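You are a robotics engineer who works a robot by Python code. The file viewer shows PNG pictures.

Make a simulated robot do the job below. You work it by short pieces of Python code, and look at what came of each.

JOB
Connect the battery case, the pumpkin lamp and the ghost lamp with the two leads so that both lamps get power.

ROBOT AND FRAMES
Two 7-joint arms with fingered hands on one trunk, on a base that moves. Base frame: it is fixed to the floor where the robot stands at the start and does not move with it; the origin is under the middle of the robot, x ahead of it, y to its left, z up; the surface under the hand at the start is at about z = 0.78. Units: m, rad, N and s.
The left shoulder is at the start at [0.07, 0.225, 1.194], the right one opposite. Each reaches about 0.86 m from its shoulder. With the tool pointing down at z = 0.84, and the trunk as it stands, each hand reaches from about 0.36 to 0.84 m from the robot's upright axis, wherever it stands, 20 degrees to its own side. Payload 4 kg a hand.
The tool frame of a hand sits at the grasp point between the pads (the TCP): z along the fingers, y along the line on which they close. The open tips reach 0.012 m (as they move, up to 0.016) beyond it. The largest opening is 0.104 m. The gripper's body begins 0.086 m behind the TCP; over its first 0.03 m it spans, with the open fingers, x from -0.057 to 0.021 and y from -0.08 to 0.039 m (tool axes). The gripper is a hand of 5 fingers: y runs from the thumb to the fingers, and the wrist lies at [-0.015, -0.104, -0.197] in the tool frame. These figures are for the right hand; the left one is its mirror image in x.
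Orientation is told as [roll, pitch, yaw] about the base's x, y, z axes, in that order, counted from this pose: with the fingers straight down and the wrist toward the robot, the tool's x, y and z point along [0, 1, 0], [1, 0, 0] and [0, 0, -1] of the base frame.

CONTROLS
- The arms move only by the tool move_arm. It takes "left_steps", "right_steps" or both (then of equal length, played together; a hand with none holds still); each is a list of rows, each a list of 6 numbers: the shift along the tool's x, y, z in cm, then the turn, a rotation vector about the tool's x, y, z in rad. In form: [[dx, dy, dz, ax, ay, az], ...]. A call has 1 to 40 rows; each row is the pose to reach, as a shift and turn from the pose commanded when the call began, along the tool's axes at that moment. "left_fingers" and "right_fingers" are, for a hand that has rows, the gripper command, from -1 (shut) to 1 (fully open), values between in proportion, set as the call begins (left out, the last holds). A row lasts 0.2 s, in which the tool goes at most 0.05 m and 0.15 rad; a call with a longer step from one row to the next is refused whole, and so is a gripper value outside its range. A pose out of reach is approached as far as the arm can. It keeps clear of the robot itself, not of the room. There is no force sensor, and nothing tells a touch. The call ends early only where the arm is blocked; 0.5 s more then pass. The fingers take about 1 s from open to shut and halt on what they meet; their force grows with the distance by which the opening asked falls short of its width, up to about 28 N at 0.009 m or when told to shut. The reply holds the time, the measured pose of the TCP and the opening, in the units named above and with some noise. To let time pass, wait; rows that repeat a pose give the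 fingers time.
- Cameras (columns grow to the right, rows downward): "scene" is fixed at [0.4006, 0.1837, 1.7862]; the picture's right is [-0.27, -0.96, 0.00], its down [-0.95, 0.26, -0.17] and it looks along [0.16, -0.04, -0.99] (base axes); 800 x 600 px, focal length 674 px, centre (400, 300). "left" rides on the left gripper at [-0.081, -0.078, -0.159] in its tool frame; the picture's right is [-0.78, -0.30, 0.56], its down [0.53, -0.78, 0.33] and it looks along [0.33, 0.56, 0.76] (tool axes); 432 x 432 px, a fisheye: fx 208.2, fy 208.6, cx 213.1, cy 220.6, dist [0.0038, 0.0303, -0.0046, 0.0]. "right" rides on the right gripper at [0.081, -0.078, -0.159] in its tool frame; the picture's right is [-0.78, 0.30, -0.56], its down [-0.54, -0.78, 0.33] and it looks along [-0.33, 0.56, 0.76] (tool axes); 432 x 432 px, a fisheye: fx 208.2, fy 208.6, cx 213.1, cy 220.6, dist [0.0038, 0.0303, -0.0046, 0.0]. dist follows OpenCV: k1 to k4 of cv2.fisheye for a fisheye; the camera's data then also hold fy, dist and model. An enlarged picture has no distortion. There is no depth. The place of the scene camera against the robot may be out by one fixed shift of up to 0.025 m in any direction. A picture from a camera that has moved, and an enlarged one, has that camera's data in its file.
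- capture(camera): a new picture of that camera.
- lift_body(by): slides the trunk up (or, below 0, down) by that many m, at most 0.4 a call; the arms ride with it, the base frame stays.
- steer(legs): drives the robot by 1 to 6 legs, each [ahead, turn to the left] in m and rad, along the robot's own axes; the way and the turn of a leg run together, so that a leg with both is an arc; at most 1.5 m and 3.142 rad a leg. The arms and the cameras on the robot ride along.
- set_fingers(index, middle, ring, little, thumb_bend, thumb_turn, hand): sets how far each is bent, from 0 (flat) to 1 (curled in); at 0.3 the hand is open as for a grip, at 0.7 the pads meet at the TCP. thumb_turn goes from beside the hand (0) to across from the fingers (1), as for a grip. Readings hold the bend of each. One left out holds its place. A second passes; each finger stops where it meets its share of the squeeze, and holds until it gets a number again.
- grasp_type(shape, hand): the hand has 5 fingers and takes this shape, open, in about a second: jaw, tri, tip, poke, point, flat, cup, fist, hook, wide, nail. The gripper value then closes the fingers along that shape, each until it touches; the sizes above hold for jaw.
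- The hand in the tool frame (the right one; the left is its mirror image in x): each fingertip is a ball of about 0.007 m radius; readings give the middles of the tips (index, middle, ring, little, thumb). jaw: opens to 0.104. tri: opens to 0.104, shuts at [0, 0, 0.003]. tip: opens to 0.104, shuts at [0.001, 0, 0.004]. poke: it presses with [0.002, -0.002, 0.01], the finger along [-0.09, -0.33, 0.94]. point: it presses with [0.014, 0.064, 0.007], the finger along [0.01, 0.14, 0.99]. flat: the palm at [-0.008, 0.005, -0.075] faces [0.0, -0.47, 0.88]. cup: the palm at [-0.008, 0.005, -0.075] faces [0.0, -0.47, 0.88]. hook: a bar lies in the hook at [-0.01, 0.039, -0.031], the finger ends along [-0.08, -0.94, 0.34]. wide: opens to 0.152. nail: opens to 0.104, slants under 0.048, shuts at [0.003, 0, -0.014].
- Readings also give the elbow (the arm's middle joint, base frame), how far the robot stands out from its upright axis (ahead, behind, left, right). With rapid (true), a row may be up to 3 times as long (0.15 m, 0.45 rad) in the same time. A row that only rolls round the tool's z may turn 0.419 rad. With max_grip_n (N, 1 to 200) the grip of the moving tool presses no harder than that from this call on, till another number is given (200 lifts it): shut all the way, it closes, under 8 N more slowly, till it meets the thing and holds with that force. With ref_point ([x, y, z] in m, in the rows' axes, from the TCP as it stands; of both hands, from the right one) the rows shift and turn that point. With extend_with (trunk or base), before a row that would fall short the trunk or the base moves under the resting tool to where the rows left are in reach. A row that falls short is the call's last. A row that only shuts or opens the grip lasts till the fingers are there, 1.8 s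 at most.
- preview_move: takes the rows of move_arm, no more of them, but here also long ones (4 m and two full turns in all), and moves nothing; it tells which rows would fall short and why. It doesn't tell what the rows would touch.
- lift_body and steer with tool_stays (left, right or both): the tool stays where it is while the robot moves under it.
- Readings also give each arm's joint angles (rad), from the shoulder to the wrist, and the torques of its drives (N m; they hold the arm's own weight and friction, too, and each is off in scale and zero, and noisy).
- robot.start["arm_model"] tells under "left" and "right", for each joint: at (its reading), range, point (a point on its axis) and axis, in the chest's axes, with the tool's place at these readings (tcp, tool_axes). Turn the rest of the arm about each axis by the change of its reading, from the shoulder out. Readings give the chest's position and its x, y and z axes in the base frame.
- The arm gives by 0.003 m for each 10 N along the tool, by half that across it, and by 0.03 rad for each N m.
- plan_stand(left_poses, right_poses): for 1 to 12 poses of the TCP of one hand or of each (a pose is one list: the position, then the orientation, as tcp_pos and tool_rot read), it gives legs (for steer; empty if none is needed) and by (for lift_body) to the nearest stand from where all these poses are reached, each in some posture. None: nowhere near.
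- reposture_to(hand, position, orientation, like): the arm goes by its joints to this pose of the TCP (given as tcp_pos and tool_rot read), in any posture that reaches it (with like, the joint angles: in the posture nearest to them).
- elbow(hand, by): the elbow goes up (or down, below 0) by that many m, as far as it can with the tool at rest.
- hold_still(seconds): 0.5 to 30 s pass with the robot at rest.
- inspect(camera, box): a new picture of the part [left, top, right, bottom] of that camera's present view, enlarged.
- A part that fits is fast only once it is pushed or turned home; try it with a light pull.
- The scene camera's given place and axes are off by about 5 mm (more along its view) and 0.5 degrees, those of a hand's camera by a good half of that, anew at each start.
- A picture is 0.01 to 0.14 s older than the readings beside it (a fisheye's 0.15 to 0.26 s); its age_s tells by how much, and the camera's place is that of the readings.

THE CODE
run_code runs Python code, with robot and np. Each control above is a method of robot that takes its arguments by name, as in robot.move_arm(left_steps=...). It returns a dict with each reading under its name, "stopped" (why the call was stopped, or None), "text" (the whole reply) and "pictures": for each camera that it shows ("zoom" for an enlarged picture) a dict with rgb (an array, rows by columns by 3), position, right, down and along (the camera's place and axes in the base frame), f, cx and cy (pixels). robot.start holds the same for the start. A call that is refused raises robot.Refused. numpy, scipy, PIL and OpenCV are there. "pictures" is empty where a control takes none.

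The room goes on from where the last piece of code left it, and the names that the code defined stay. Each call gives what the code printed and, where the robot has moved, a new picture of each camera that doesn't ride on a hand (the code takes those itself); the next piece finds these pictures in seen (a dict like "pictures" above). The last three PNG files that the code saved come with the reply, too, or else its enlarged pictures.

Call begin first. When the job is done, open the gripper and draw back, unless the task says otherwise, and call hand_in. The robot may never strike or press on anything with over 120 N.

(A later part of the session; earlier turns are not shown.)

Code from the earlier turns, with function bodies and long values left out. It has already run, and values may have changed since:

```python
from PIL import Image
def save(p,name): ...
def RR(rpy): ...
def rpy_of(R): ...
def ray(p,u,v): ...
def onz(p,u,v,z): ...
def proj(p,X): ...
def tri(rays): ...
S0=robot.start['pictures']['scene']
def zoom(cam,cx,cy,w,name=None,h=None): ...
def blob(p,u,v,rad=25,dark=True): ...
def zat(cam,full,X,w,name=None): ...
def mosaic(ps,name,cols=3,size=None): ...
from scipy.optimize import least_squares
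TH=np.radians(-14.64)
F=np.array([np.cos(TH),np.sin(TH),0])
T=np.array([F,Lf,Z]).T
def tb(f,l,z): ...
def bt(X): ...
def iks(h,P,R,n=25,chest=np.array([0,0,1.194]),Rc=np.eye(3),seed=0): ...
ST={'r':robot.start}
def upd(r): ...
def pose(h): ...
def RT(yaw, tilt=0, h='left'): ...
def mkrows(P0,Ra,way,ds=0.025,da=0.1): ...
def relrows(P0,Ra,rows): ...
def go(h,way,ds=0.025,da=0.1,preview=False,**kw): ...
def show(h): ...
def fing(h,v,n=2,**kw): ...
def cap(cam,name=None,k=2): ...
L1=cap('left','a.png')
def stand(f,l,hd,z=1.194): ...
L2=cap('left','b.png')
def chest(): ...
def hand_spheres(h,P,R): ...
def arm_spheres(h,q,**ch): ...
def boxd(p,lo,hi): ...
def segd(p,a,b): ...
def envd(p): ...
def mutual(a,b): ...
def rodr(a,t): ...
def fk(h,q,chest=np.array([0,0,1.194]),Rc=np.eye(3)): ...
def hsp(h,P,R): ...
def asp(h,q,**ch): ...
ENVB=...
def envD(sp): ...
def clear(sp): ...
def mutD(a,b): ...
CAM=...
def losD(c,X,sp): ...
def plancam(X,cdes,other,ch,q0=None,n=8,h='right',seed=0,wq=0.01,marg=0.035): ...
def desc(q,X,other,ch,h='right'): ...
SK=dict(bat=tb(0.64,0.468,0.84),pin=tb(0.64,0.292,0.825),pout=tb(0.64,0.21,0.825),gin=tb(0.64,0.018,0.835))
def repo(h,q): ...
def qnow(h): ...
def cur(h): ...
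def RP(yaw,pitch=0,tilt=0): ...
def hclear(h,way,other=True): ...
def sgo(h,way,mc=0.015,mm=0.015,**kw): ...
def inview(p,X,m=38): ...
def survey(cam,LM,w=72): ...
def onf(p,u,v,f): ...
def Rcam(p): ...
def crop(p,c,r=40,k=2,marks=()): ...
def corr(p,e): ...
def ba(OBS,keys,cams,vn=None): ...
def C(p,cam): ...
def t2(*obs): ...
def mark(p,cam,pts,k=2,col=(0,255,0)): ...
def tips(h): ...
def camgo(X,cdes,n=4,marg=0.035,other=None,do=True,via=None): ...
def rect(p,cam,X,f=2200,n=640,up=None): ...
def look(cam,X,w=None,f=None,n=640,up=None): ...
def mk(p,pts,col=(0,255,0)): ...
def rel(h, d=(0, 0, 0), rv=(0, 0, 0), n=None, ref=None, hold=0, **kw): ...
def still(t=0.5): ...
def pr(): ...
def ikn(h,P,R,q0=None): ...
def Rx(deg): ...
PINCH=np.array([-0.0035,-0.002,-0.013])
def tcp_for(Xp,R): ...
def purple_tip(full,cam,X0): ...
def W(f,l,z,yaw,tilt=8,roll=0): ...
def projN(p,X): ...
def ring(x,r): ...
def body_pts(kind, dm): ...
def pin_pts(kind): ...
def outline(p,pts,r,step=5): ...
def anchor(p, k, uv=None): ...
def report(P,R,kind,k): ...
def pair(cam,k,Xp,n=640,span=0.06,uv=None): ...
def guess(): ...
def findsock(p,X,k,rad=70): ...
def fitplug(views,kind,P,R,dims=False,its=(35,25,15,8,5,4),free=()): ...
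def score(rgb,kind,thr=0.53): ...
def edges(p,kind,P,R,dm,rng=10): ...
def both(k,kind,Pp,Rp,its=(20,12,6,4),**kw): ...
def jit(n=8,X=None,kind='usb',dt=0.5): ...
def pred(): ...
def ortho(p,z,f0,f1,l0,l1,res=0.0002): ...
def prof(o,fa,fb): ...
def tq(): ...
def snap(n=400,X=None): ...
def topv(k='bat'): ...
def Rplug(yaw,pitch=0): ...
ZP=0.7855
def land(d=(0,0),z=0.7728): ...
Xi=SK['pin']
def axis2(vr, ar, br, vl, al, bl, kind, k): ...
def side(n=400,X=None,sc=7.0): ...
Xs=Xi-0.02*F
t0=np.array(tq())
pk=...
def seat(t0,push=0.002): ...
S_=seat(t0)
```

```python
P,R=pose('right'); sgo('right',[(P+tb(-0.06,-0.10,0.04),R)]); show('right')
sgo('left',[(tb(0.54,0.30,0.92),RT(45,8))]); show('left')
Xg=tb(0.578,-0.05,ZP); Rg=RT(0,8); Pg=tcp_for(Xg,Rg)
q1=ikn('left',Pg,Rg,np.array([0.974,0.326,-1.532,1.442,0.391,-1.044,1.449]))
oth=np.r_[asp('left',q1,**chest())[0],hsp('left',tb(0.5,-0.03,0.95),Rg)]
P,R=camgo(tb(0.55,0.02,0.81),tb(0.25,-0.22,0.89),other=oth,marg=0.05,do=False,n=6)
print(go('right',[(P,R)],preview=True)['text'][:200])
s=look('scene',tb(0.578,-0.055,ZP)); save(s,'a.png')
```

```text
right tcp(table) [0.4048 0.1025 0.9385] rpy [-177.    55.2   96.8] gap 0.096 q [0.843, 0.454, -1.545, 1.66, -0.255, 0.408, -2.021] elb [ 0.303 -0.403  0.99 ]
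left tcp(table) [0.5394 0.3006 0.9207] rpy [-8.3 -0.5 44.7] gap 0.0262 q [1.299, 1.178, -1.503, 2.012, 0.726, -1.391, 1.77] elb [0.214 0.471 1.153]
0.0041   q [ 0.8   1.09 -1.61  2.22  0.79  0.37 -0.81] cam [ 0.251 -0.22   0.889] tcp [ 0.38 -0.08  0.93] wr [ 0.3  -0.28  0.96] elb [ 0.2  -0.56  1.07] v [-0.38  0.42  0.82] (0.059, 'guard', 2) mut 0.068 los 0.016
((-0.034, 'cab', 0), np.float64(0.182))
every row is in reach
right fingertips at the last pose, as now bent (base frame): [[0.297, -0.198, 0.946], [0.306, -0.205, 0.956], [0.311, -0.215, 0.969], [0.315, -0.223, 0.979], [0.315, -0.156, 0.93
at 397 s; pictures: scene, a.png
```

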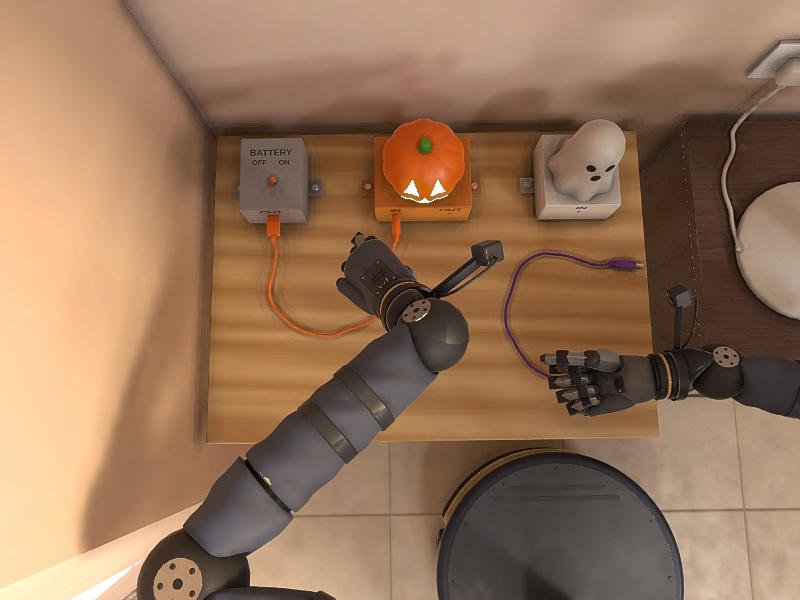

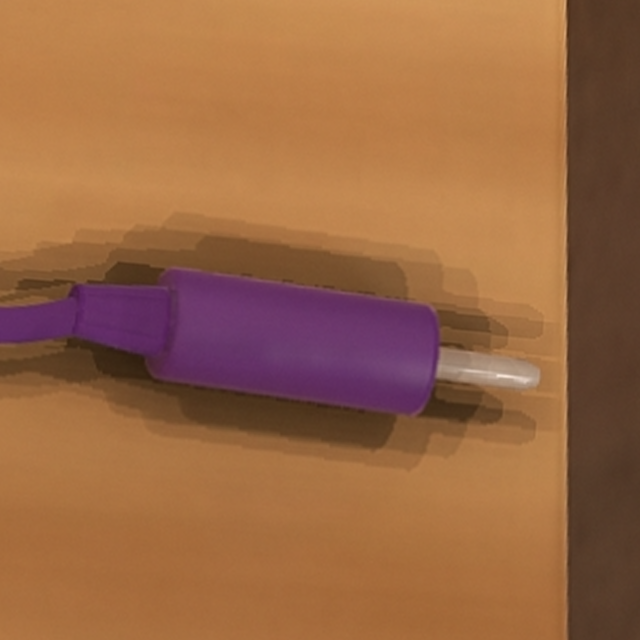

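```python
P0,R0_=pose('right')
Rr=RR(np.radians([-100,20,75])+[0,0,TH])
way=[(P0+tb(-0.10,-0.04,0.03),R0_),(tb(0.31,-0.07,0.96),Rr)]
print(hclear('right',way),go('right',way,preview=True)['text'][:150],mutD(hsp('right',*way[-1]),oth).min(),bt(way[-1][0]+Rr@CAM['right'][0]))
sgo('right',way,mc=0.03); show('right'); print(clear(cur('right')),mutD(cur('right'),oth).min())
Pf=onz(s,424,360,ZP); Pr=onz(s,162,323,ZP); d=bt(Pf-Pr); hd=np.degrees(np.arctan2(d[1],d[0])); print(bt(Pf),hd,np.linalg.norm(d))
ax=Rplug(hd)[:,0]; Xg=Pf-0.0205*ax
Rg=RT(90+hd,10); Pg=tcp_for(Xg,Rg); Pg[2]=0.7728; print(bt(Pg))
way=[(tb(0.52,0.10,0.92),RT(10,10)),(Pg+[0,0,0.09],Rg),(Pg+[0,0,0.022],Rg)]
print(hclear('left',way),go('left',way,preview=True)['text'][:200])
sgo('left',way,mc=-0.01,left_fingers=-0.52); still(); show('left'); pr()
g=look('left',Xg); Image.fromarray(mk(g,[Pf,Pf-0.03*ax,Xg])).save('a.png')
```

```text
((0.032, 'cab', 2), np.float64(0.181)) right hand would fall short: row 22 (row 22: the arm would meet the robot's body; short by 0.004 m and 0.052 rad; the last pose is in reach with the t 0.11235912319585314 [ 0.1439 -0.1394  0.8858]
right tcp(table) [ 0.3117 -0.064   0.9573] rpy [-101.9   20.7   75.9] gap 0.096 q [-0.953, -0.024, -0.667, 2.4, -0.311, -0.059, -2.211] elb [-0.181 -0.254  0.989]
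(0.135, 'cab', 6) 0.11056973174080675
[ 0.5744 -0.067   0.7855] -93.8098228185143 0.03002127244894884
[ 0.5778 -0.0454  0.7728]
((0.0, 'gbox', 5), np.float64(0.119)) every row is in reach
left fingertips at the last pose, as now bent (base frame): [[0.568, -0.197, 0.81], [0.55, -0.173, 0.842], [0.553, -0.156, 0.847], [0.555, -0.144, 0.851], [0.528, -0.185, 0.812]]
left tcp(table) [ 0.5795 -0.0455  0.7969] rpy [-10.2   0.5  -3.5] gap 0.0261 q [1.155, 0.401, -1.642, 1.562, 0.564, -1.004, 1.466] elb [0.359 0.287 1.066]
407.3 0.0261 [-0.0029, 0.0202, -0.0151] [-0.0029, -0.0196, -0.0155] [0.71, 0.93, 0.95, 0.96, 0.5, 1.0]
at 407 s; pictures: scene, a.png
```

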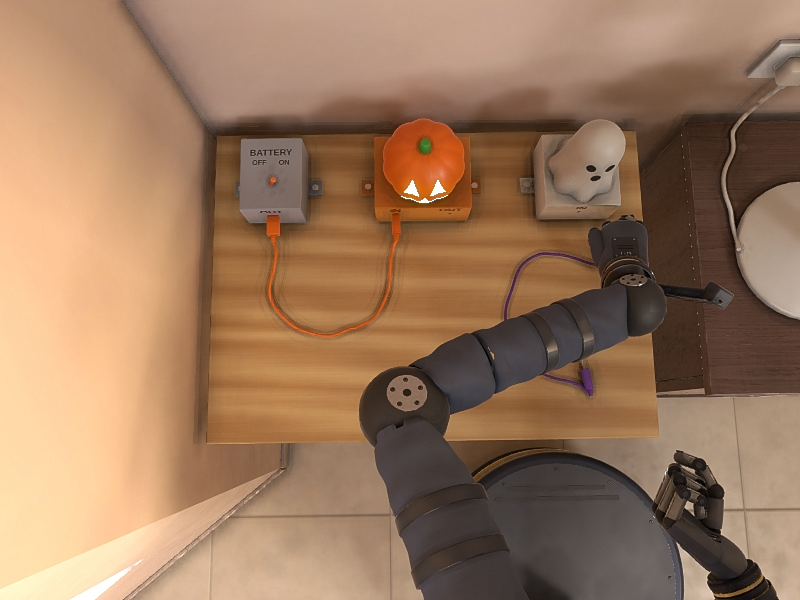

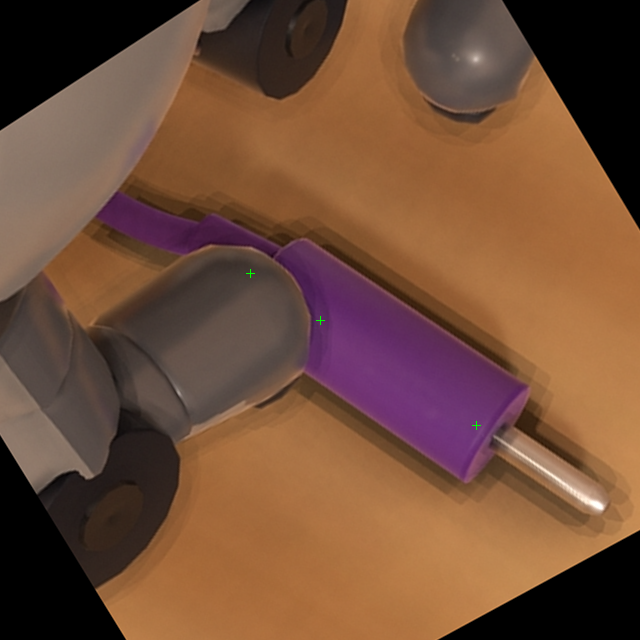

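```python
Pf=onz(g,498,436,ZP); Xg=Pf-0.0205*ax; Pg=tcp_for(Xg,Rg); d=bt(Pg-pose('left')[0]); print(bt(Pf),d)
land((d[0],d[1])); show('left')
a=look('left',Xg,n=520)
fing('left',-1,n=1,max_grip_n=5); still(1); pr(); b=look('left',Xg,n=520)
rel('left',(0,0,0.016),n=2); still(1.0); pr()
fing('left',-1,n=2,max_grip_n=13); still(1); pr()
mosaic([a,b,look('left',Xg+[0,0,0.014],n=520)],'a.png',cols=3)
```

```text
[ 0.5745 -0.0695  0.7855] [-0.0015 -0.0025 -0.0248]
z 0.7766 0.7724 dq [-1.52 -0.09 -0.89 -0.95  0.05 -0.21 -0.08]
left tcp(table) [ 0.5777 -0.048   0.7724] rpy [-10.2   0.5  -3.5] gap 0.0264 q [1.127, 0.38, -1.67, 1.517, 0.529, -0.962, 1.492] elb [0.359 0.279 1.058]
412.6 0.0073 [-0.0028, 0.0101, -0.0139] [-0.0031, -0.013, -0.0145] [0.75, 0.97, 0.99, 1.0, 0.5, 1.0]
414.5 0.007 [-0.0042, 0.01, -0.0128] [-0.0031, -0.013, -0.0145] [0.75, 1.0, 1.0, 1.0, 0.5, 1.0]
416.3 0.0058 [-0.0044, 0.0093, -0.0143] [-0.002, -0.0117, -0.0144] [0.75, 1.0, 1.0, 1.0, 0.5, 1.0]
at 416 s; pictures: scene, a.png
```

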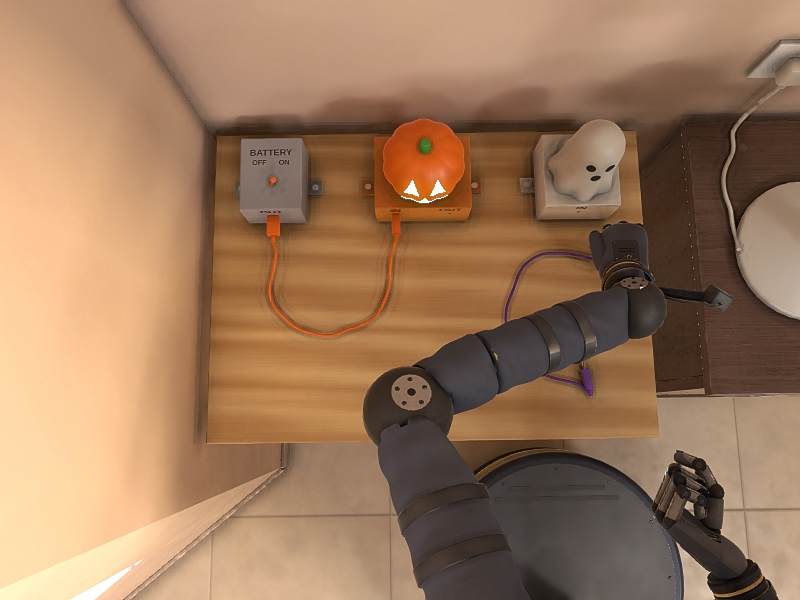

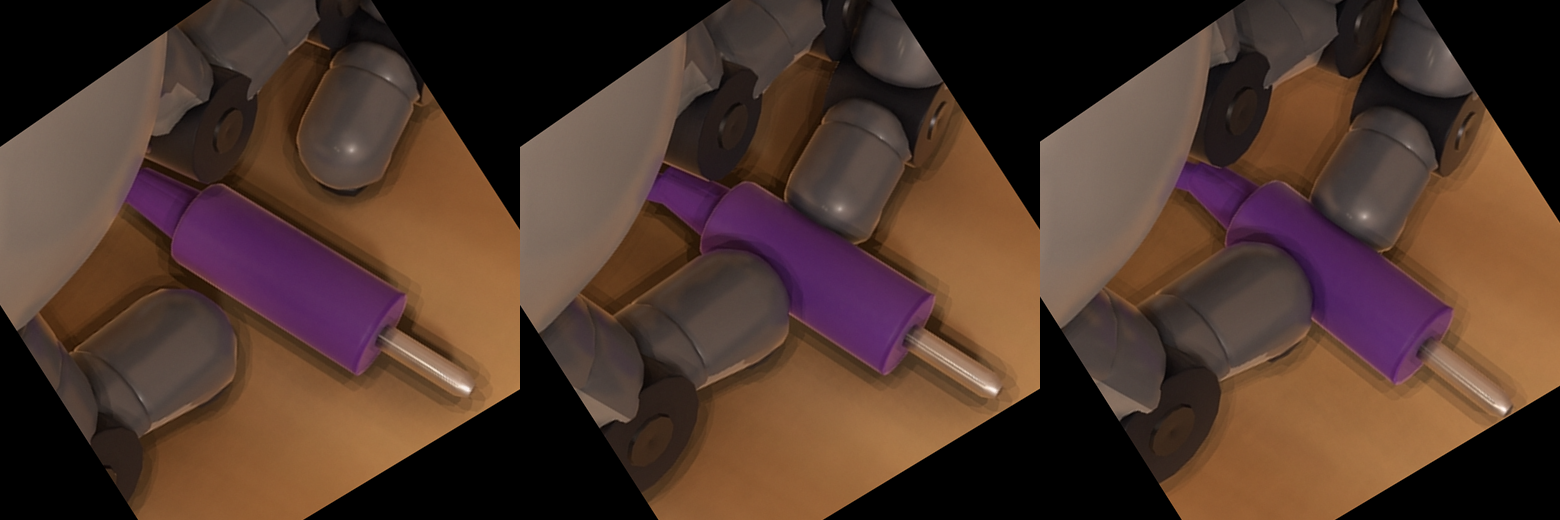

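```python
fing('left',-1,n=1,max_grip_n=15)
sgo('left',[W(0.56,-0.04,0.87,-3,10)],ds=0.01,mc=-0.03)
upd(robot.lift_body(by=0.08))
sgo('left',[W(0.51,-0.01,0.96,0,10)],ds=0.01)
upd(robot.lift_body(by=0.08))
sgo('left',[W(0.45,-0.02,1.06,0,10)],ds=0.01)
upd(robot.lift_body(by=0.06))
sgo('left',[W(0.42,-0.045,1.17,0,10),W(0.42,-0.05,1.255,0,10)],ds=0.006)
sgo('left',[W(0.56,-0.03,1.255,0,10)],ds=0.005); still(3); show('left'); show('right'); pr(); print(ST['r']['chest position'],clear(cur('left')))
Xv=tb(0.53,0.04,0.83)
a=look('right',Xv,w=110,f=1100); b=cap('left'); mosaic([a,b],'a.png',cols=2,size=640)
```

```text
STOPPED: the arm was blocked (arm near the robot's body); the commanded pose is now the measured one
STOPPED: the arm was blocked (arm near the robot's body); the commanded pose is now the measured one
STOPPED: the arm was blocked (arm near the robot's body); the commanded pose is now the measured one
left tcp(table) [ 0.5617 -0.0284  1.2419] rpy [-10.    0.1   0.3] gap 0.0061 q [1.866, 0.428, -1.297, 1.662, 1.309, -1.588, 1.279] elb [0.37  0.294 1.316]
right tcp(table) [ 0.3124 -0.0643  0.993 ] rpy [-102.    20.6   75.9] gap 0.096 q [-0.958, -0.033, -0.665, 2.403, -0.136, -0.063, -2.393] elb [-0.185 -0.254  1.021]
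443.8 0.0061 [-0.0035, 0.0091, -0.014] [-0.0027, -0.0134, -0.015] [0.75, 1.0, 1.0, 1.0, 0.5, 1.0]
[-0.0071, -0.0506, 1.2234] (0.175, 'back', 5)
at 444 s; pictures: scene, a.png
```

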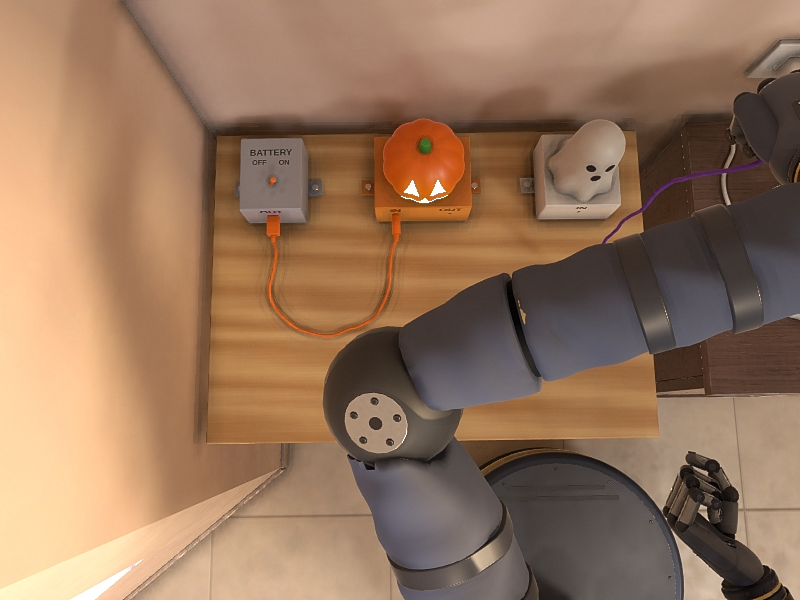

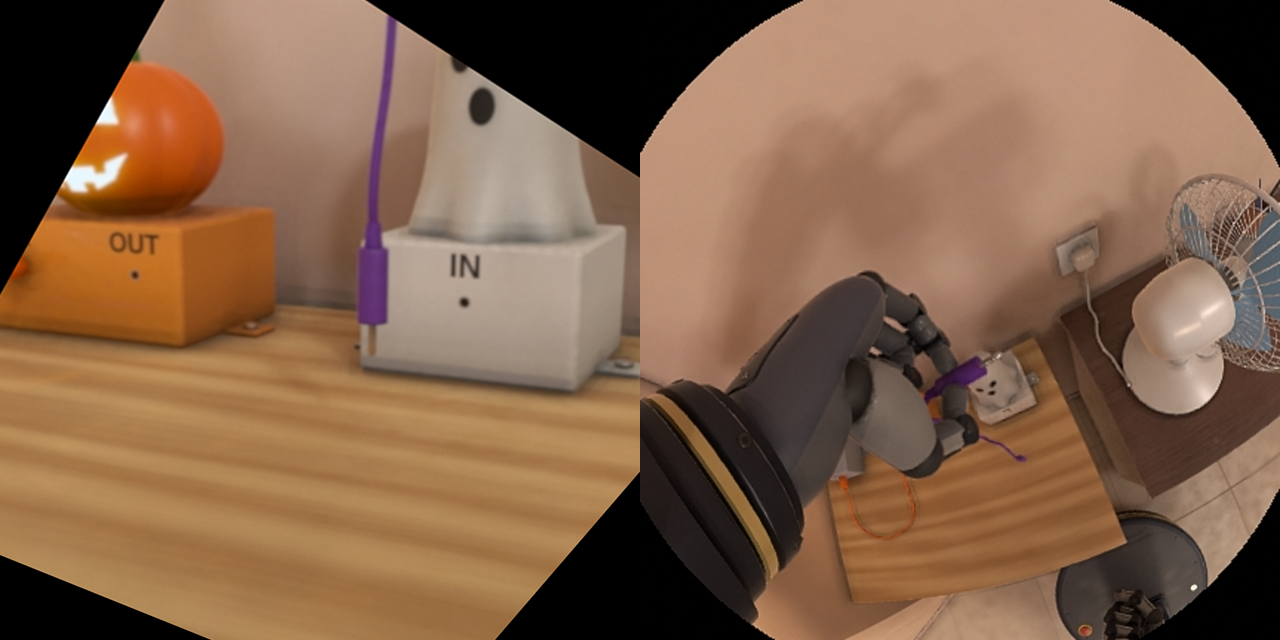

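```python
P0,R0_=pose('right'); way=[(P0+tb(0.02,-0.06,0.0),R0_)]; print(hclear('right',way)); sgo('right',way,mc=0.03); show('right')
sgo('left',[W(0.56,-0.03,1.21,0,10)],ds=0.005); still(); a=look('right',Xv,w=110,f=1100)
sgo('left',[W(0.53,-0.03,1.18,0,10),W(0.495,-0.025,1.135,5,10)],ds=0.005); still(); b=look('right',Xv,w=110,f=1100)
sgo('left',[W(0.475,0.015,1.09,25,10)],ds=0.007); still(); c=look('right',Xv,w=110,f=1100); show('left'); print(mutD(cur('right'),cur('left')).min())
mosaic([a,b,c],'a.png',cols=3,size=600)
```

```text
((0.139, 'cab', 5), np.float64(0.268))
right tcp(table) [ 0.3327 -0.1214  0.9931] rpy [-102.    20.6   75.9] gap 0.096 q [-0.888, 0.112, -0.506, 2.492, -0.037, -0.131, -2.264] elb [-0.168 -0.304  1.003]
STOPPED: stopped in row 3 (right hand): the arm was blocked (arm near the robot's body); the commanded pose is now the measured one
short by 0.09239213957401265 clock: 448.8
left_tcp_pos: [0.5312, -0.1687, 1.1919]
left_tool_rot: [-0.174, 0.0, -0.257]
left_finger_gap: 0.0065
left_shape: nail
left_bend: [0.75, 1.0, 1.0, 1.0, 0.5, 1.0]
left_fingertips: [[-0.0035, 0.0091, -0.014], [0.0079, -0.0027, -0.0585], [0.0249, -0.004, -0.066], [0.0369, -0.0047, -0.0707], [-0.0027, -0.0134, -0.015]]
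left_joint angles: [1.778, 0.466, -1.33, 1.765, 1.234, -1.539, 1.333]
l
left tcp(table) [0.4764 0.0169 1.0764] rpy [-10.   -0.1  24.8] gap 0.0061 q [1.681, 0.541, -1.517, 2.187, 1.061, -1.775, 2.061] elb [0.367 0.329 1.258]
0.17167424330307265
at 455 s; pictures: scene, a.png
```

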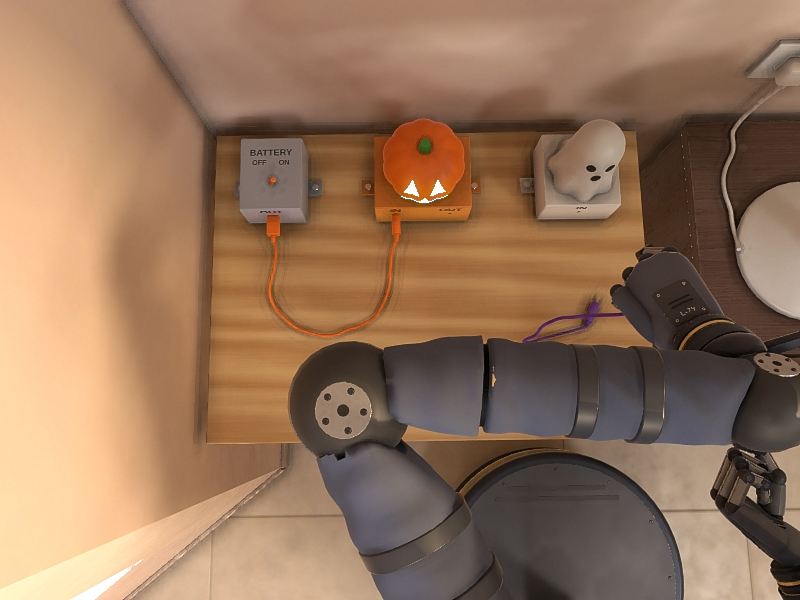

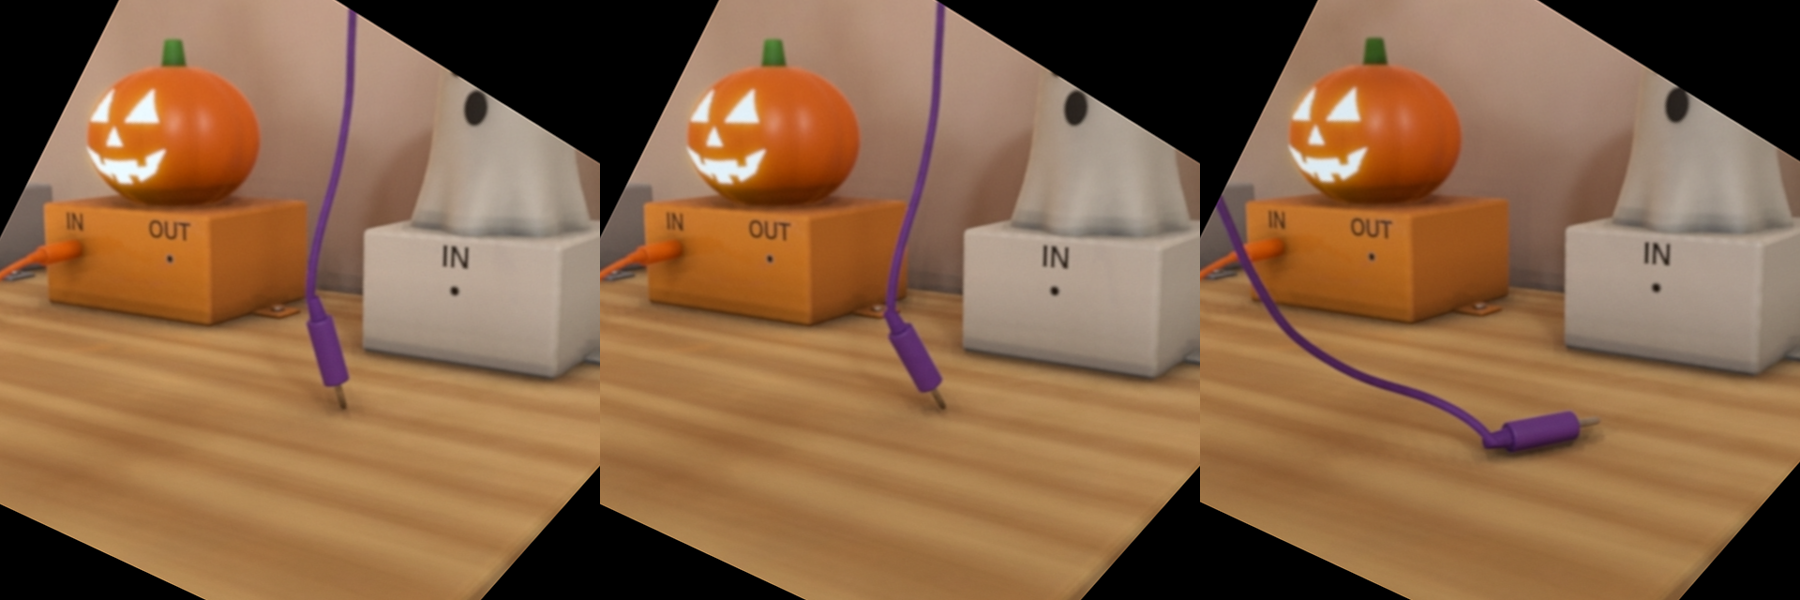

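```python
r=upd(robot.elbow(hand='right',by=0.12)); show('right'); print(clear(cur('right')))
P0,R0_=pose('right'); way=[(P0+tb(0.03,0.0,-0.03),R0_)]; print(hclear('right',way)); sgo('right',way,mc=0.03); show('right'); print(clear(cur('right')),mutD(cur('right'),cur('left')).min())
way=[W(0.50,0.12,1.02,62,10),W(0.53,0.19,0.92,85,10),W(0.55,0.2117,0.83,90,10,6)]
print(hclear('left',way),go('left',way,preview=True)['text'][:200])
```

```text
right tcp(table) [ 0.331  -0.122   0.9937] rpy [-102.    20.6   75.9] gap 0.096 q [-0.915, 0.072, -0.483, 2.492, 0.319, -0.133, -2.635] elb [-0.176 -0.289  1.008]
(0.14, 'cab', 5)
((0.102, 'cab', 5), np.float64(0.164))
right tcp(table) [ 0.3614 -0.122   0.9634] rpy [-102.1   20.6   75.9] gap 0.096 q [-0.784, 0.073, -0.438, 2.375, 0.346, -0.129, -2.581] elb [-0.145 -0.289  0.98 ]
(0.101, 'cab', 5) 0.16482239195709916
((0.035, 'table', 7), np.float64(0.168)) every row is in reach
left fingertips at the last pose, as now bent (base frame): [[0.589, 0.077, 0.831], [0.566, 0.067, 0.873], [0.548, 0.069, 0.877], [0.536, 0.071, 0.88], [0.581, 0.056, 0.831]]
at 460 s; pictures: scene
```

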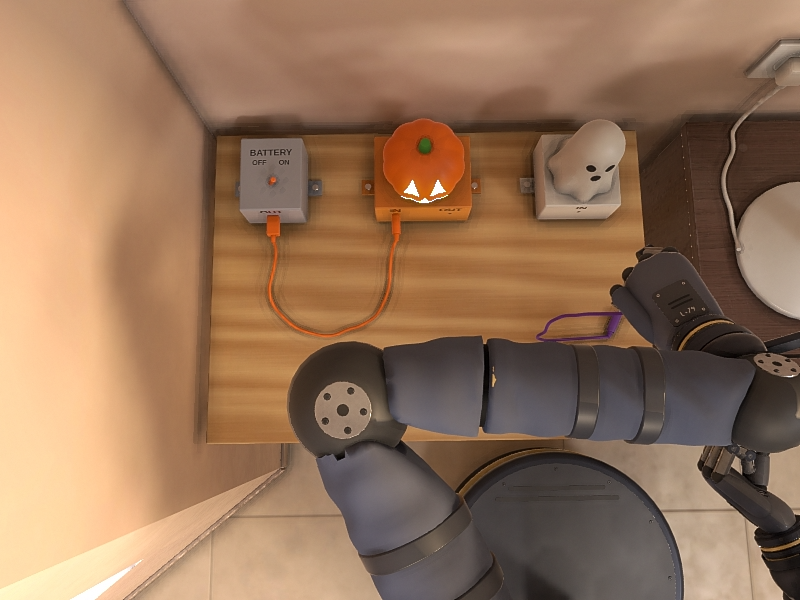

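```python
def rgo(h,way,**kw):
    for w in way:
        for k in range(4):
            r=sgo(h,[w],**kw)
            if np.linalg.norm(pose(h)[0]-w[0])<0.005: break
    return r
rgo('left',way,ds=0.015,da=0.09); still(); show('left'); pr()
a=look('right',tb(0.5,0.06,0.8),w=130,f=900); b=cap('left'); mosaic([a,b],'a.png',cols=2,size=640)
```

```text
left tcp(table) [0.5481 0.2127 0.8177] rpy [-10.1  -6.   89.8] gap 0.0056 q [1.354, 0.52, -1.967, 1.545, 0.925, -1.705, 2.815] elb [0.361 0.323 1.154]
469.8 0.0056 [-0.0037, 0.0089, -0.0133] [-0.0016, -0.013, -0.0144] [0.75, 1.0, 1.0, 1.0, 0.5, 1.0]
at 470 s; pictures: scene, a.png
```

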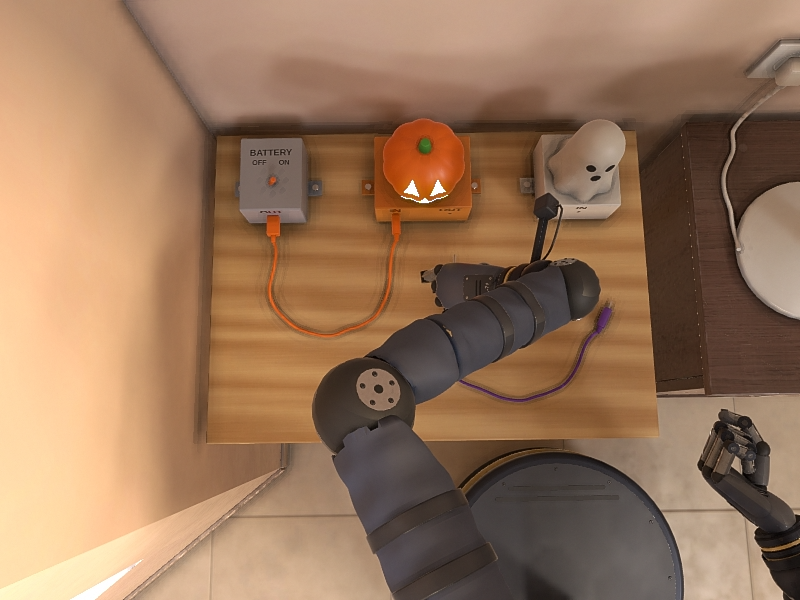

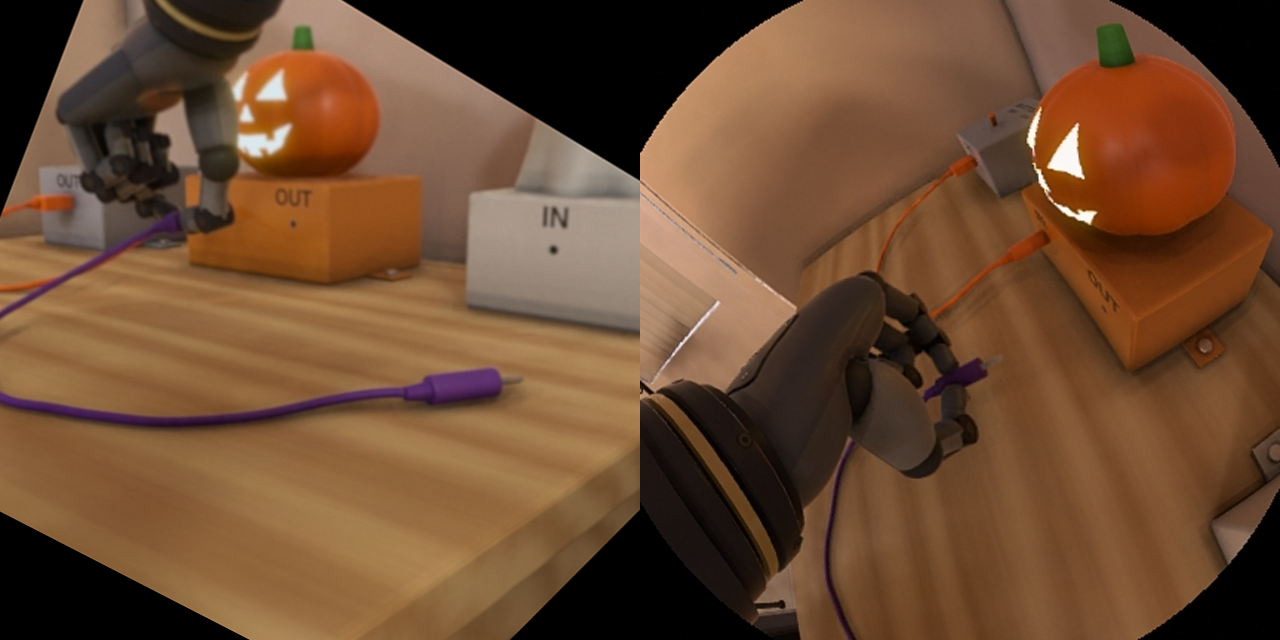

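```python
Xo=SK['pout']
rel('left',(0.003,0,-0.010),n=3)
oth=np.r_[cur('left'),hsp('left',pose('left')[0]+0.04*F,pose('left')[1]),hsp('left',pose('left')[0]+0.08*F,pose('left')[1])]
print(clear(oth[21:]))
qg=np.array([0.8,0.25,-1.5,1.3,-0.3,0.55,-2.0])
for c,q in plancam(Xo-0.03*F,Xo+tb(-0.11,-0.24,0.045),oth,chest(),q0=qg,n=5,wq=0.03,marg=0.025)[:3]:
    print(round(c,4),end=''); desc(q,Xo,oth,chest()); 
q=plancam(Xo-0.03*F,Xo+tb(-0.11,-0.24,0.045),oth,chest(),q0=qg,n=1,wq=0.03,marg=0.025)[0][1]; desc(q,Xo,oth,chest())
P,R,_=fk('right',q,**chest())
way=[(tb(0.36,0.0,0.93),RR(np.radians([-140,45,85])+[0,0,TH])),(P+tb(-0.06,-0.02,0.015),R),(P,R)]
print(hclear('right',way),go('right',way,preview=True)['text'][:200])
qq=qnow('right')
for Pw,Rw in mkrows(*pose('right'),way,ds=0.04,da=0.25):
    qq=ikn('right',Pw,Rw,qq); sp=asp('right',qq,**chest())[0]; print(qq.round(2),clear(sp),mutD(sp,cur('left')).min().round(3))
```

```text
(-0.01, 'pbox', 14)
0.0132   q [ 0.78  0.3  -1.47  1.4  -0.83  0.43 -1.4 ] cam [ 0.527 -0.042  0.875] tcp [0.45 0.14 0.87] wr [ 0.43 -0.09  0.9 ] elb [ 0.3  -0.35  0.99] v [-0.65 -0.31  0.69] (0.024, 'table', 5) mut 0.023 los -0.005
1.3412   q [ 1.48 -0.4   2.57  1.95  1.62  2.   -3.  ] cam [ 0.406 -0.285  0.878] tcp [ 0.31 -0.12  0.92] wr [ 0.33 -0.34  0.93] elb [ 0.38 -0.16  1.18] v [-0.81 -0.17  0.57] (0.015, 'guard', 18) mut 0.221 los -0.007
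2.5582   q [ 1.06  0.83 -1.8   0.85  1.45  0.73 -0.04] cam [ 0.551 -0.423  0.882] tcp [ 0.74 -0.48  0.87] wr [ 0.52 -0.52  0.91] elb [ 0.28 -0.5   1.1 ] v [-0.74 -0.67 -0.  ] (0.009, 'guard', 5) mut 0.334 los 0.001
   q [ 0.78  0.3  -1.47  1.4  -0.83  0.43 -1.4 ] cam [ 0.527 -0.042  0.875] tcp [0.45 0.14 0.87] wr [ 0.43 -0.09  0.9 ] elb [ 0.3  -0.35  0.99] v [-0.65 -0.31  0.69] (0.024, 'table', 5) mut 0.023 los -0.005
((0.005, 'cab', 0), np.float64(0.023)) every row is in reach
right fingertips at the last pose, as now bent (base frame): [[0.455, -0.037, 0.857], [0.441, -0.033, 0.862], [0.424, -0.035, 0.865], [0.411, -0.036, 0.866], [0.478, 0.003, 0.848
[-0.67  0.21 -0.52  2.3   0.29 -0.05 -2.61] (0.093, 'cab', 5) 0.162
[-0.54  0.32 -0.61  2.21  0.25 -0.01 -2.65] (0.076, 'cab', 0) 0.147
[-0.39  0.41 -0.73  2.14  0.21  0.01 -2.69] (0.049, 'cab', 0) 0.134
[-0.22  0.47 -0.86  2.07  0.16  0.01 -2.7 ] (0.024, 'cab', 0) 0.123
[ 0.07  0.56 -1.07  2.    0.21 -0.01 -2.65] (0.004, 'cab', 0) 0.11
[ 0.39  0.58 -1.34  1.92  0.27  0.01 -2.59] (0.01, 'cab', 0) 0.092
[ 0.73  0.53 -1.63  1.81  0.31  0.07 -2.49] (0.022, 'cab', 0) 0.078
[ 1.02  0.4  -1.89  1.68  0.32  0.18 -2.35] (0.011, 'guard', 17) 0.071
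[ 1.06  0.33 -1.92  1.55  0.33  0.26 -2.31] (-0.003, 'guard', 16) 0.048
[ 1.09  0.26 -1.95  1.4   0.34  0.35 -2.26] (-0.015, 'guard', 16) 0.023
at 475 s; pictures: scene
```

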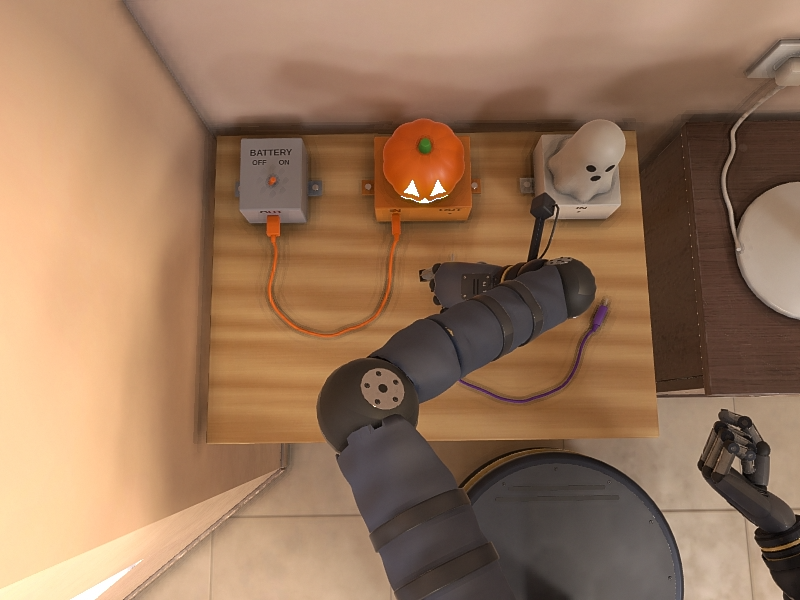

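```python
print('cab FL',t2((S0,'scene',712,396),(L2,'left',523/2,255/2)),'BL',t2((S0,'scene',686,122),(L2,'left',313/2,318/2)))
# fan base rim on the cabinet top
for z in (0.80,0.82):
    print(z,[bt(onz(C(S0,'scene'),*uv,z)).round(3)[:2] for uv in [(737,245),(799,183),(799,318)]],[bt(onz(C(L2,'left'),u/2,v/2,z)).round(3)[:2] for u,v in [(362,245),(400,263),(462,200),(440,176)]])
# guard ring: intersect rim rays of two views with candidate planes
rim1=[(200,205),(240,222),(258,265),(240,318),(195,342),(135,270)]; rim2=[(235,100),(245,55),(345,30),(390,60),(403,105),(385,150)]
for l in (-0.30,-0.34,-0.38,-0.42):
    out=[]
    for p,rim in ((L1,rim1),(L2,rim2)):
        pts=[]
        for u,v in rim:
            o,d=ray(C(p,'left'),u/2,v/2); o=bt(o); d=bt(d); pts.append((o+d*(l-o[1])/d[1])[[0,2]])
        pts=np.array(pts); s=least_squares(lambda x:np.linalg.norm(pts-x[:2],axis=1)-x[2],[0.55,1.05,0.1]); out.append(s.x.round(3))
    print(l,out)
cap('right','a.png')
```

```text
cab FL (array([ 0.3806, -0.1598,  0.7884]), array([0.0036, 0.0036])) BL (array([ 0.7974, -0.1671,  0.7884]), array([0.005, 0.005]))
0.8 [array([ 0.599, -0.215]), array([ 0.693, -0.319]), array([ 0.488, -0.295])] [array([ 0.7  , -0.306]), array([ 0.589, -0.21 ]), array([ 0.486, -0.315]), array([ 0.543, -0.423])]
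0.82 [array([ 0.594, -0.205]), array([ 0.687, -0.307]), array([ 0.485, -0.283])] [array([ 0.673, -0.275]), array([ 0.568, -0.185]), array([ 0.471, -0.284]), array([ 0.525, -0.386])]
-0.3 [array([0.552, 1.055, 0.11 ]), array([0.56 , 1.061, 0.121])]
-0.34 [array([0.565, 1.047, 0.117]), array([0.585, 1.054, 0.13 ])]
-0.38 [array([0.578, 1.039, 0.123]), array([0.61 , 1.048, 0.139])]
-0.42 [array([0.591, 1.03 , 0.13 ]), array([0.635, 1.041, 0.148])]
at 475 s; pictures: a.png
```

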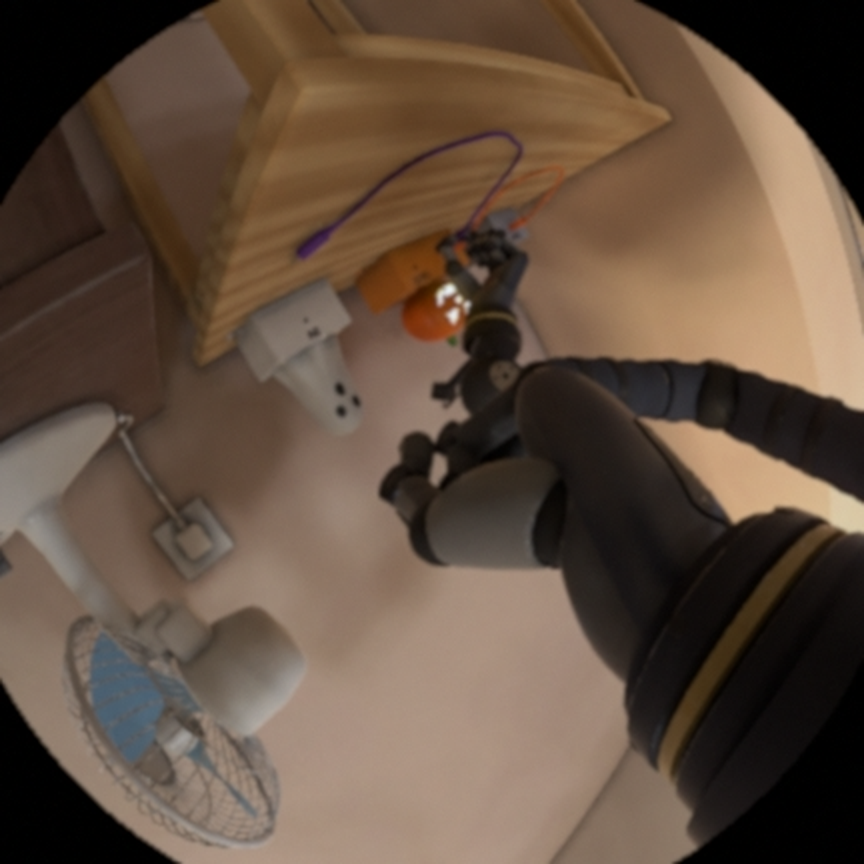

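```python
ENVB.update(cab=((0.37,-1.2,0),(0.8,-0.15,0.797),0),fanb=((0.475,-0.42,0.79),(0.70,-0.20,0.84),0),guard=((0.43,-0.41,0.915),(0.70,-0.285,1.19),0),pole=((0.56,-0.31,0.83),(0.59,-0.24,1.02),0.03))
q=plancam(Xo-0.03*F,Xo+tb(-0.10,-0.24,0.04),oth,chest(),q0=qg,n=1,wq=0.03,marg=0.025)[0][1]; desc(q,Xo,oth,chest())
P,R,_=fk('right',q,**chest())
way=[(tb(0.35,0.0,0.94),RR(np.radians([-140,45,85])+[0,0,TH])),(P+tb(-0.08,-0.02,0.02),R),(P+tb(-0.04,-0.01,0.012),R),(P+tb(0,0,0.005),R)]
print(hclear('right',way))
for w in way:
    sgo('right',[w],ds=0.02); show('right'); c=clear(cur('right')); print(c,mutD(cur('right'),cur('left')).min().round(3))
    if c[0]<0.035 and c[1]=='guard': break
still()
def guess(tilt=10,L=0.0205):
    P,R=pose('left'); t=np.radians(tilt); Rp=R@np.array([[-np.cos(t),0,np.sin(t)],[0,1,0],[-np.sin(t),0,-np.cos(t)]]).T
    return P+R@PINCH+Rp[:,0]*L,Rp
Pp,Rp=guess()
vr,sr=pair('right','pout',Pp-0.008*F,span=0.07); vl,sl=pair('left','pout',Pp-0.008*F,span=0.07)
mosaic([vr,vl,mk(sr,[Xo]),mk(sl,[Xo])],'a.png',cols=2)
```

```text
q [ 0.73  0.25 -1.43  1.2  -0.33  0.66 -2.18] cam [ 0.544 -0.045  0.867] tcp [0.45 0.12 0.89] wr [ 0.45 -0.1   0.86] elb [ 0.29 -0.34  0.98] v [-0.46 -0.54  0.7 ] (0.024, 'table', 5) mut 0.023 los -0.004
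((0.029, 'table', 5), np.float64(0.022))
right tcp(table) [ 0.3516 -0.0002  0.9404] rpy [-139.9   45.1   84.9] gap 0.096 q [-0.255, 0.469, -0.848, 2.119, 0.127, -0.023, -2.698] elb [ 0.017 -0.41   0.928]
(0.075, 'cab', 0) 0.126
right tcp(table) [0.3688 0.1041 0.9085] rpy [173.9  54.7  88.8] gap 0.096 q [0.756, 0.428, -1.628, 1.587, -0.035, 0.431, -2.442] elb [ 0.285 -0.393  0.997]
(0.034, 'cab', 2) 0.079
right tcp(table) [0.4088 0.1154 0.903 ] rpy [172.9  54.5  88.1] gap 0.096 q [0.799, 0.349, -1.62, 1.421, -0.042, 0.522, -2.395] elb [ 0.304 -0.373  1.   ]
(0.033, 'cab', 2) 0.05
right tcp(table) [0.4526 0.123  0.8944] rpy [173.9  54.7  88.7] gap 0.096 q [0.84, 0.258, -1.609, 1.21, -0.045, 0.648, -2.34] elb [ 0.318 -0.342  1.004]
(0.02, 'guard', 17) 0.019
right anchor mm 3.01 area 1.0
left anchor mm 1.43 area 1.05
at 482 s; pictures: scene, a.png
```

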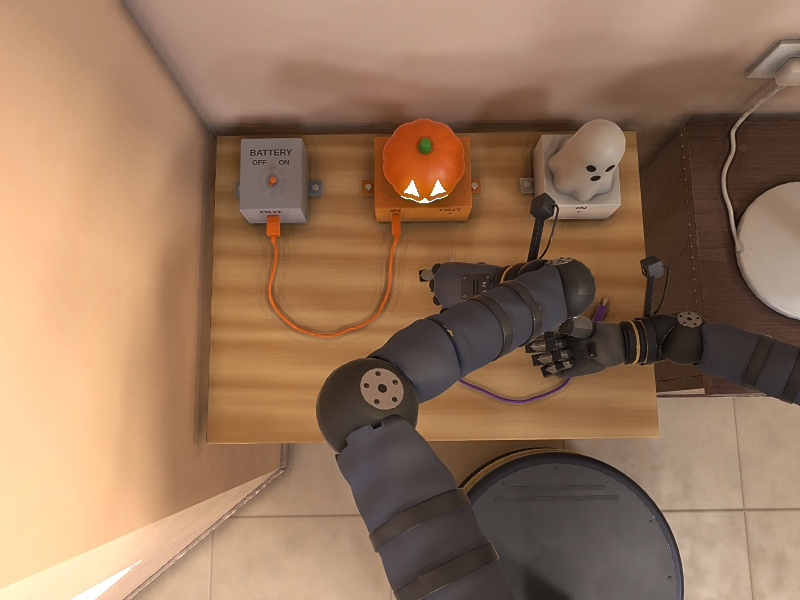

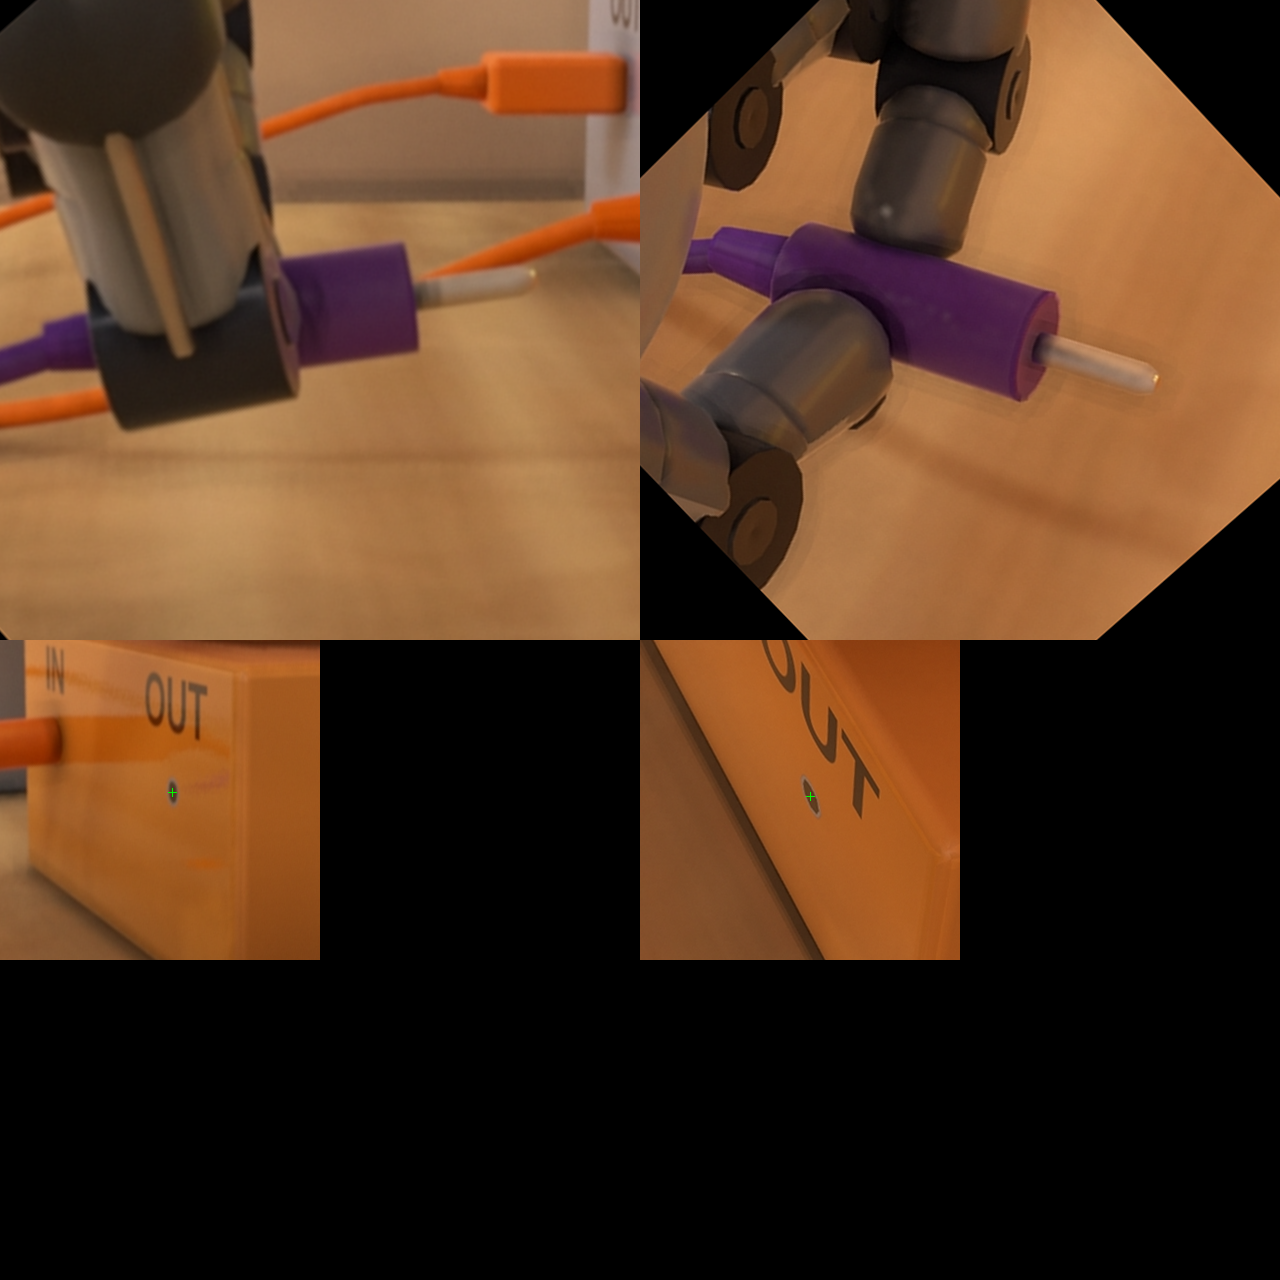

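```python
Pp,Rp=axis2(vr,(537,279),(45,346),vl,(1158-640,379),(715-640,249),'jack','pout')
Xh=Pp-0.015*F+[0,0,0.055]
h=look('right',Xh,w=150,f=1150,n=720)
pts=[tb(bt(Pp)[0],bt(Pp)[1]+0.02,z) for z in np.arange(0.82,0.96,0.01)]
im=mk(h,pts); im=mk(dict(h,rgb=im),[p-0.01*F for p in pts],(0,200,255))
Image.fromarray(im).save('a.png')
```

```text
along mismatch mm 0.28
tip - socket (f,l,z) mm [-61.09   0.08   4.41] roll,pitch(down+),yaw [ 0.  -7.  -0.3]
at 482 s; pictures: a.png
```

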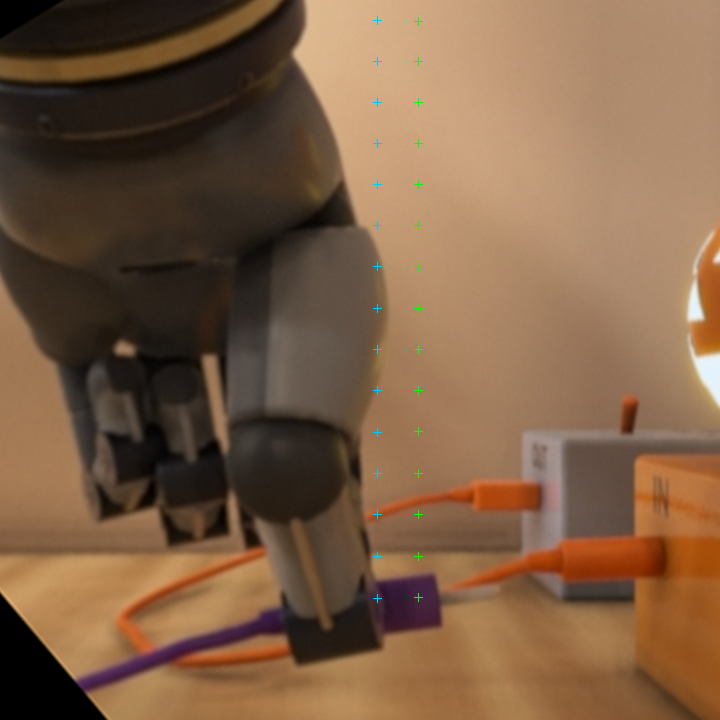

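```python
tip=Pp+Rp[:,0]*0.0138
rel('left',(0,0,-0.0044),rv=np.radians([0,6.7,0.3]),ref=tip,n=4); still(1); show('left')
Pp,Rp=tip+tb(-0.0138,0,-0.0044),T.copy()
vr,sr=pair('right','pout',Pp-0.008*F,span=0.07); vl,sl=pair('left','pout',Pp-0.008*F,span=0.07)
P2,R2,dm,ims=fitplug([vr,vl],'jack',Pp,Rp,its=(12,8,5,4)); report(P2,R2,'jack','pout')
mosaic([mk(dict(v,rgb=i),[P2-0.04*R2[:,0]],(255,255,255)) for v,i in zip((vr,vl),ims)]+[vr,vl],'a.png',cols=2)
```

```text
left tcp(table) [0.549  0.2163 0.8076] rpy [-3.5 -6.  89.5] gap 0.006 q [1.333, 0.483, -1.946, 1.433, 0.993, -1.707, 2.69] elb [0.365 0.312 1.144]
right anchor mm 3.1 area 1.04
left anchor mm 0.61 area 1.03
n [69, 52] dims [0.0295 0.0118 0.012  0.0003] sd mm [0.06 0.1  0.07] deg [0.1 0.1 0.2] off [[-0.0, -0.0], [0.0, 0.0]]
tip - socket (f,l,z) mm [-63.14  -0.6   -0.55] roll,pitch(down+),yaw [-0.   0.2 -0.1]
at 484 s; pictures: scene, a.png
```

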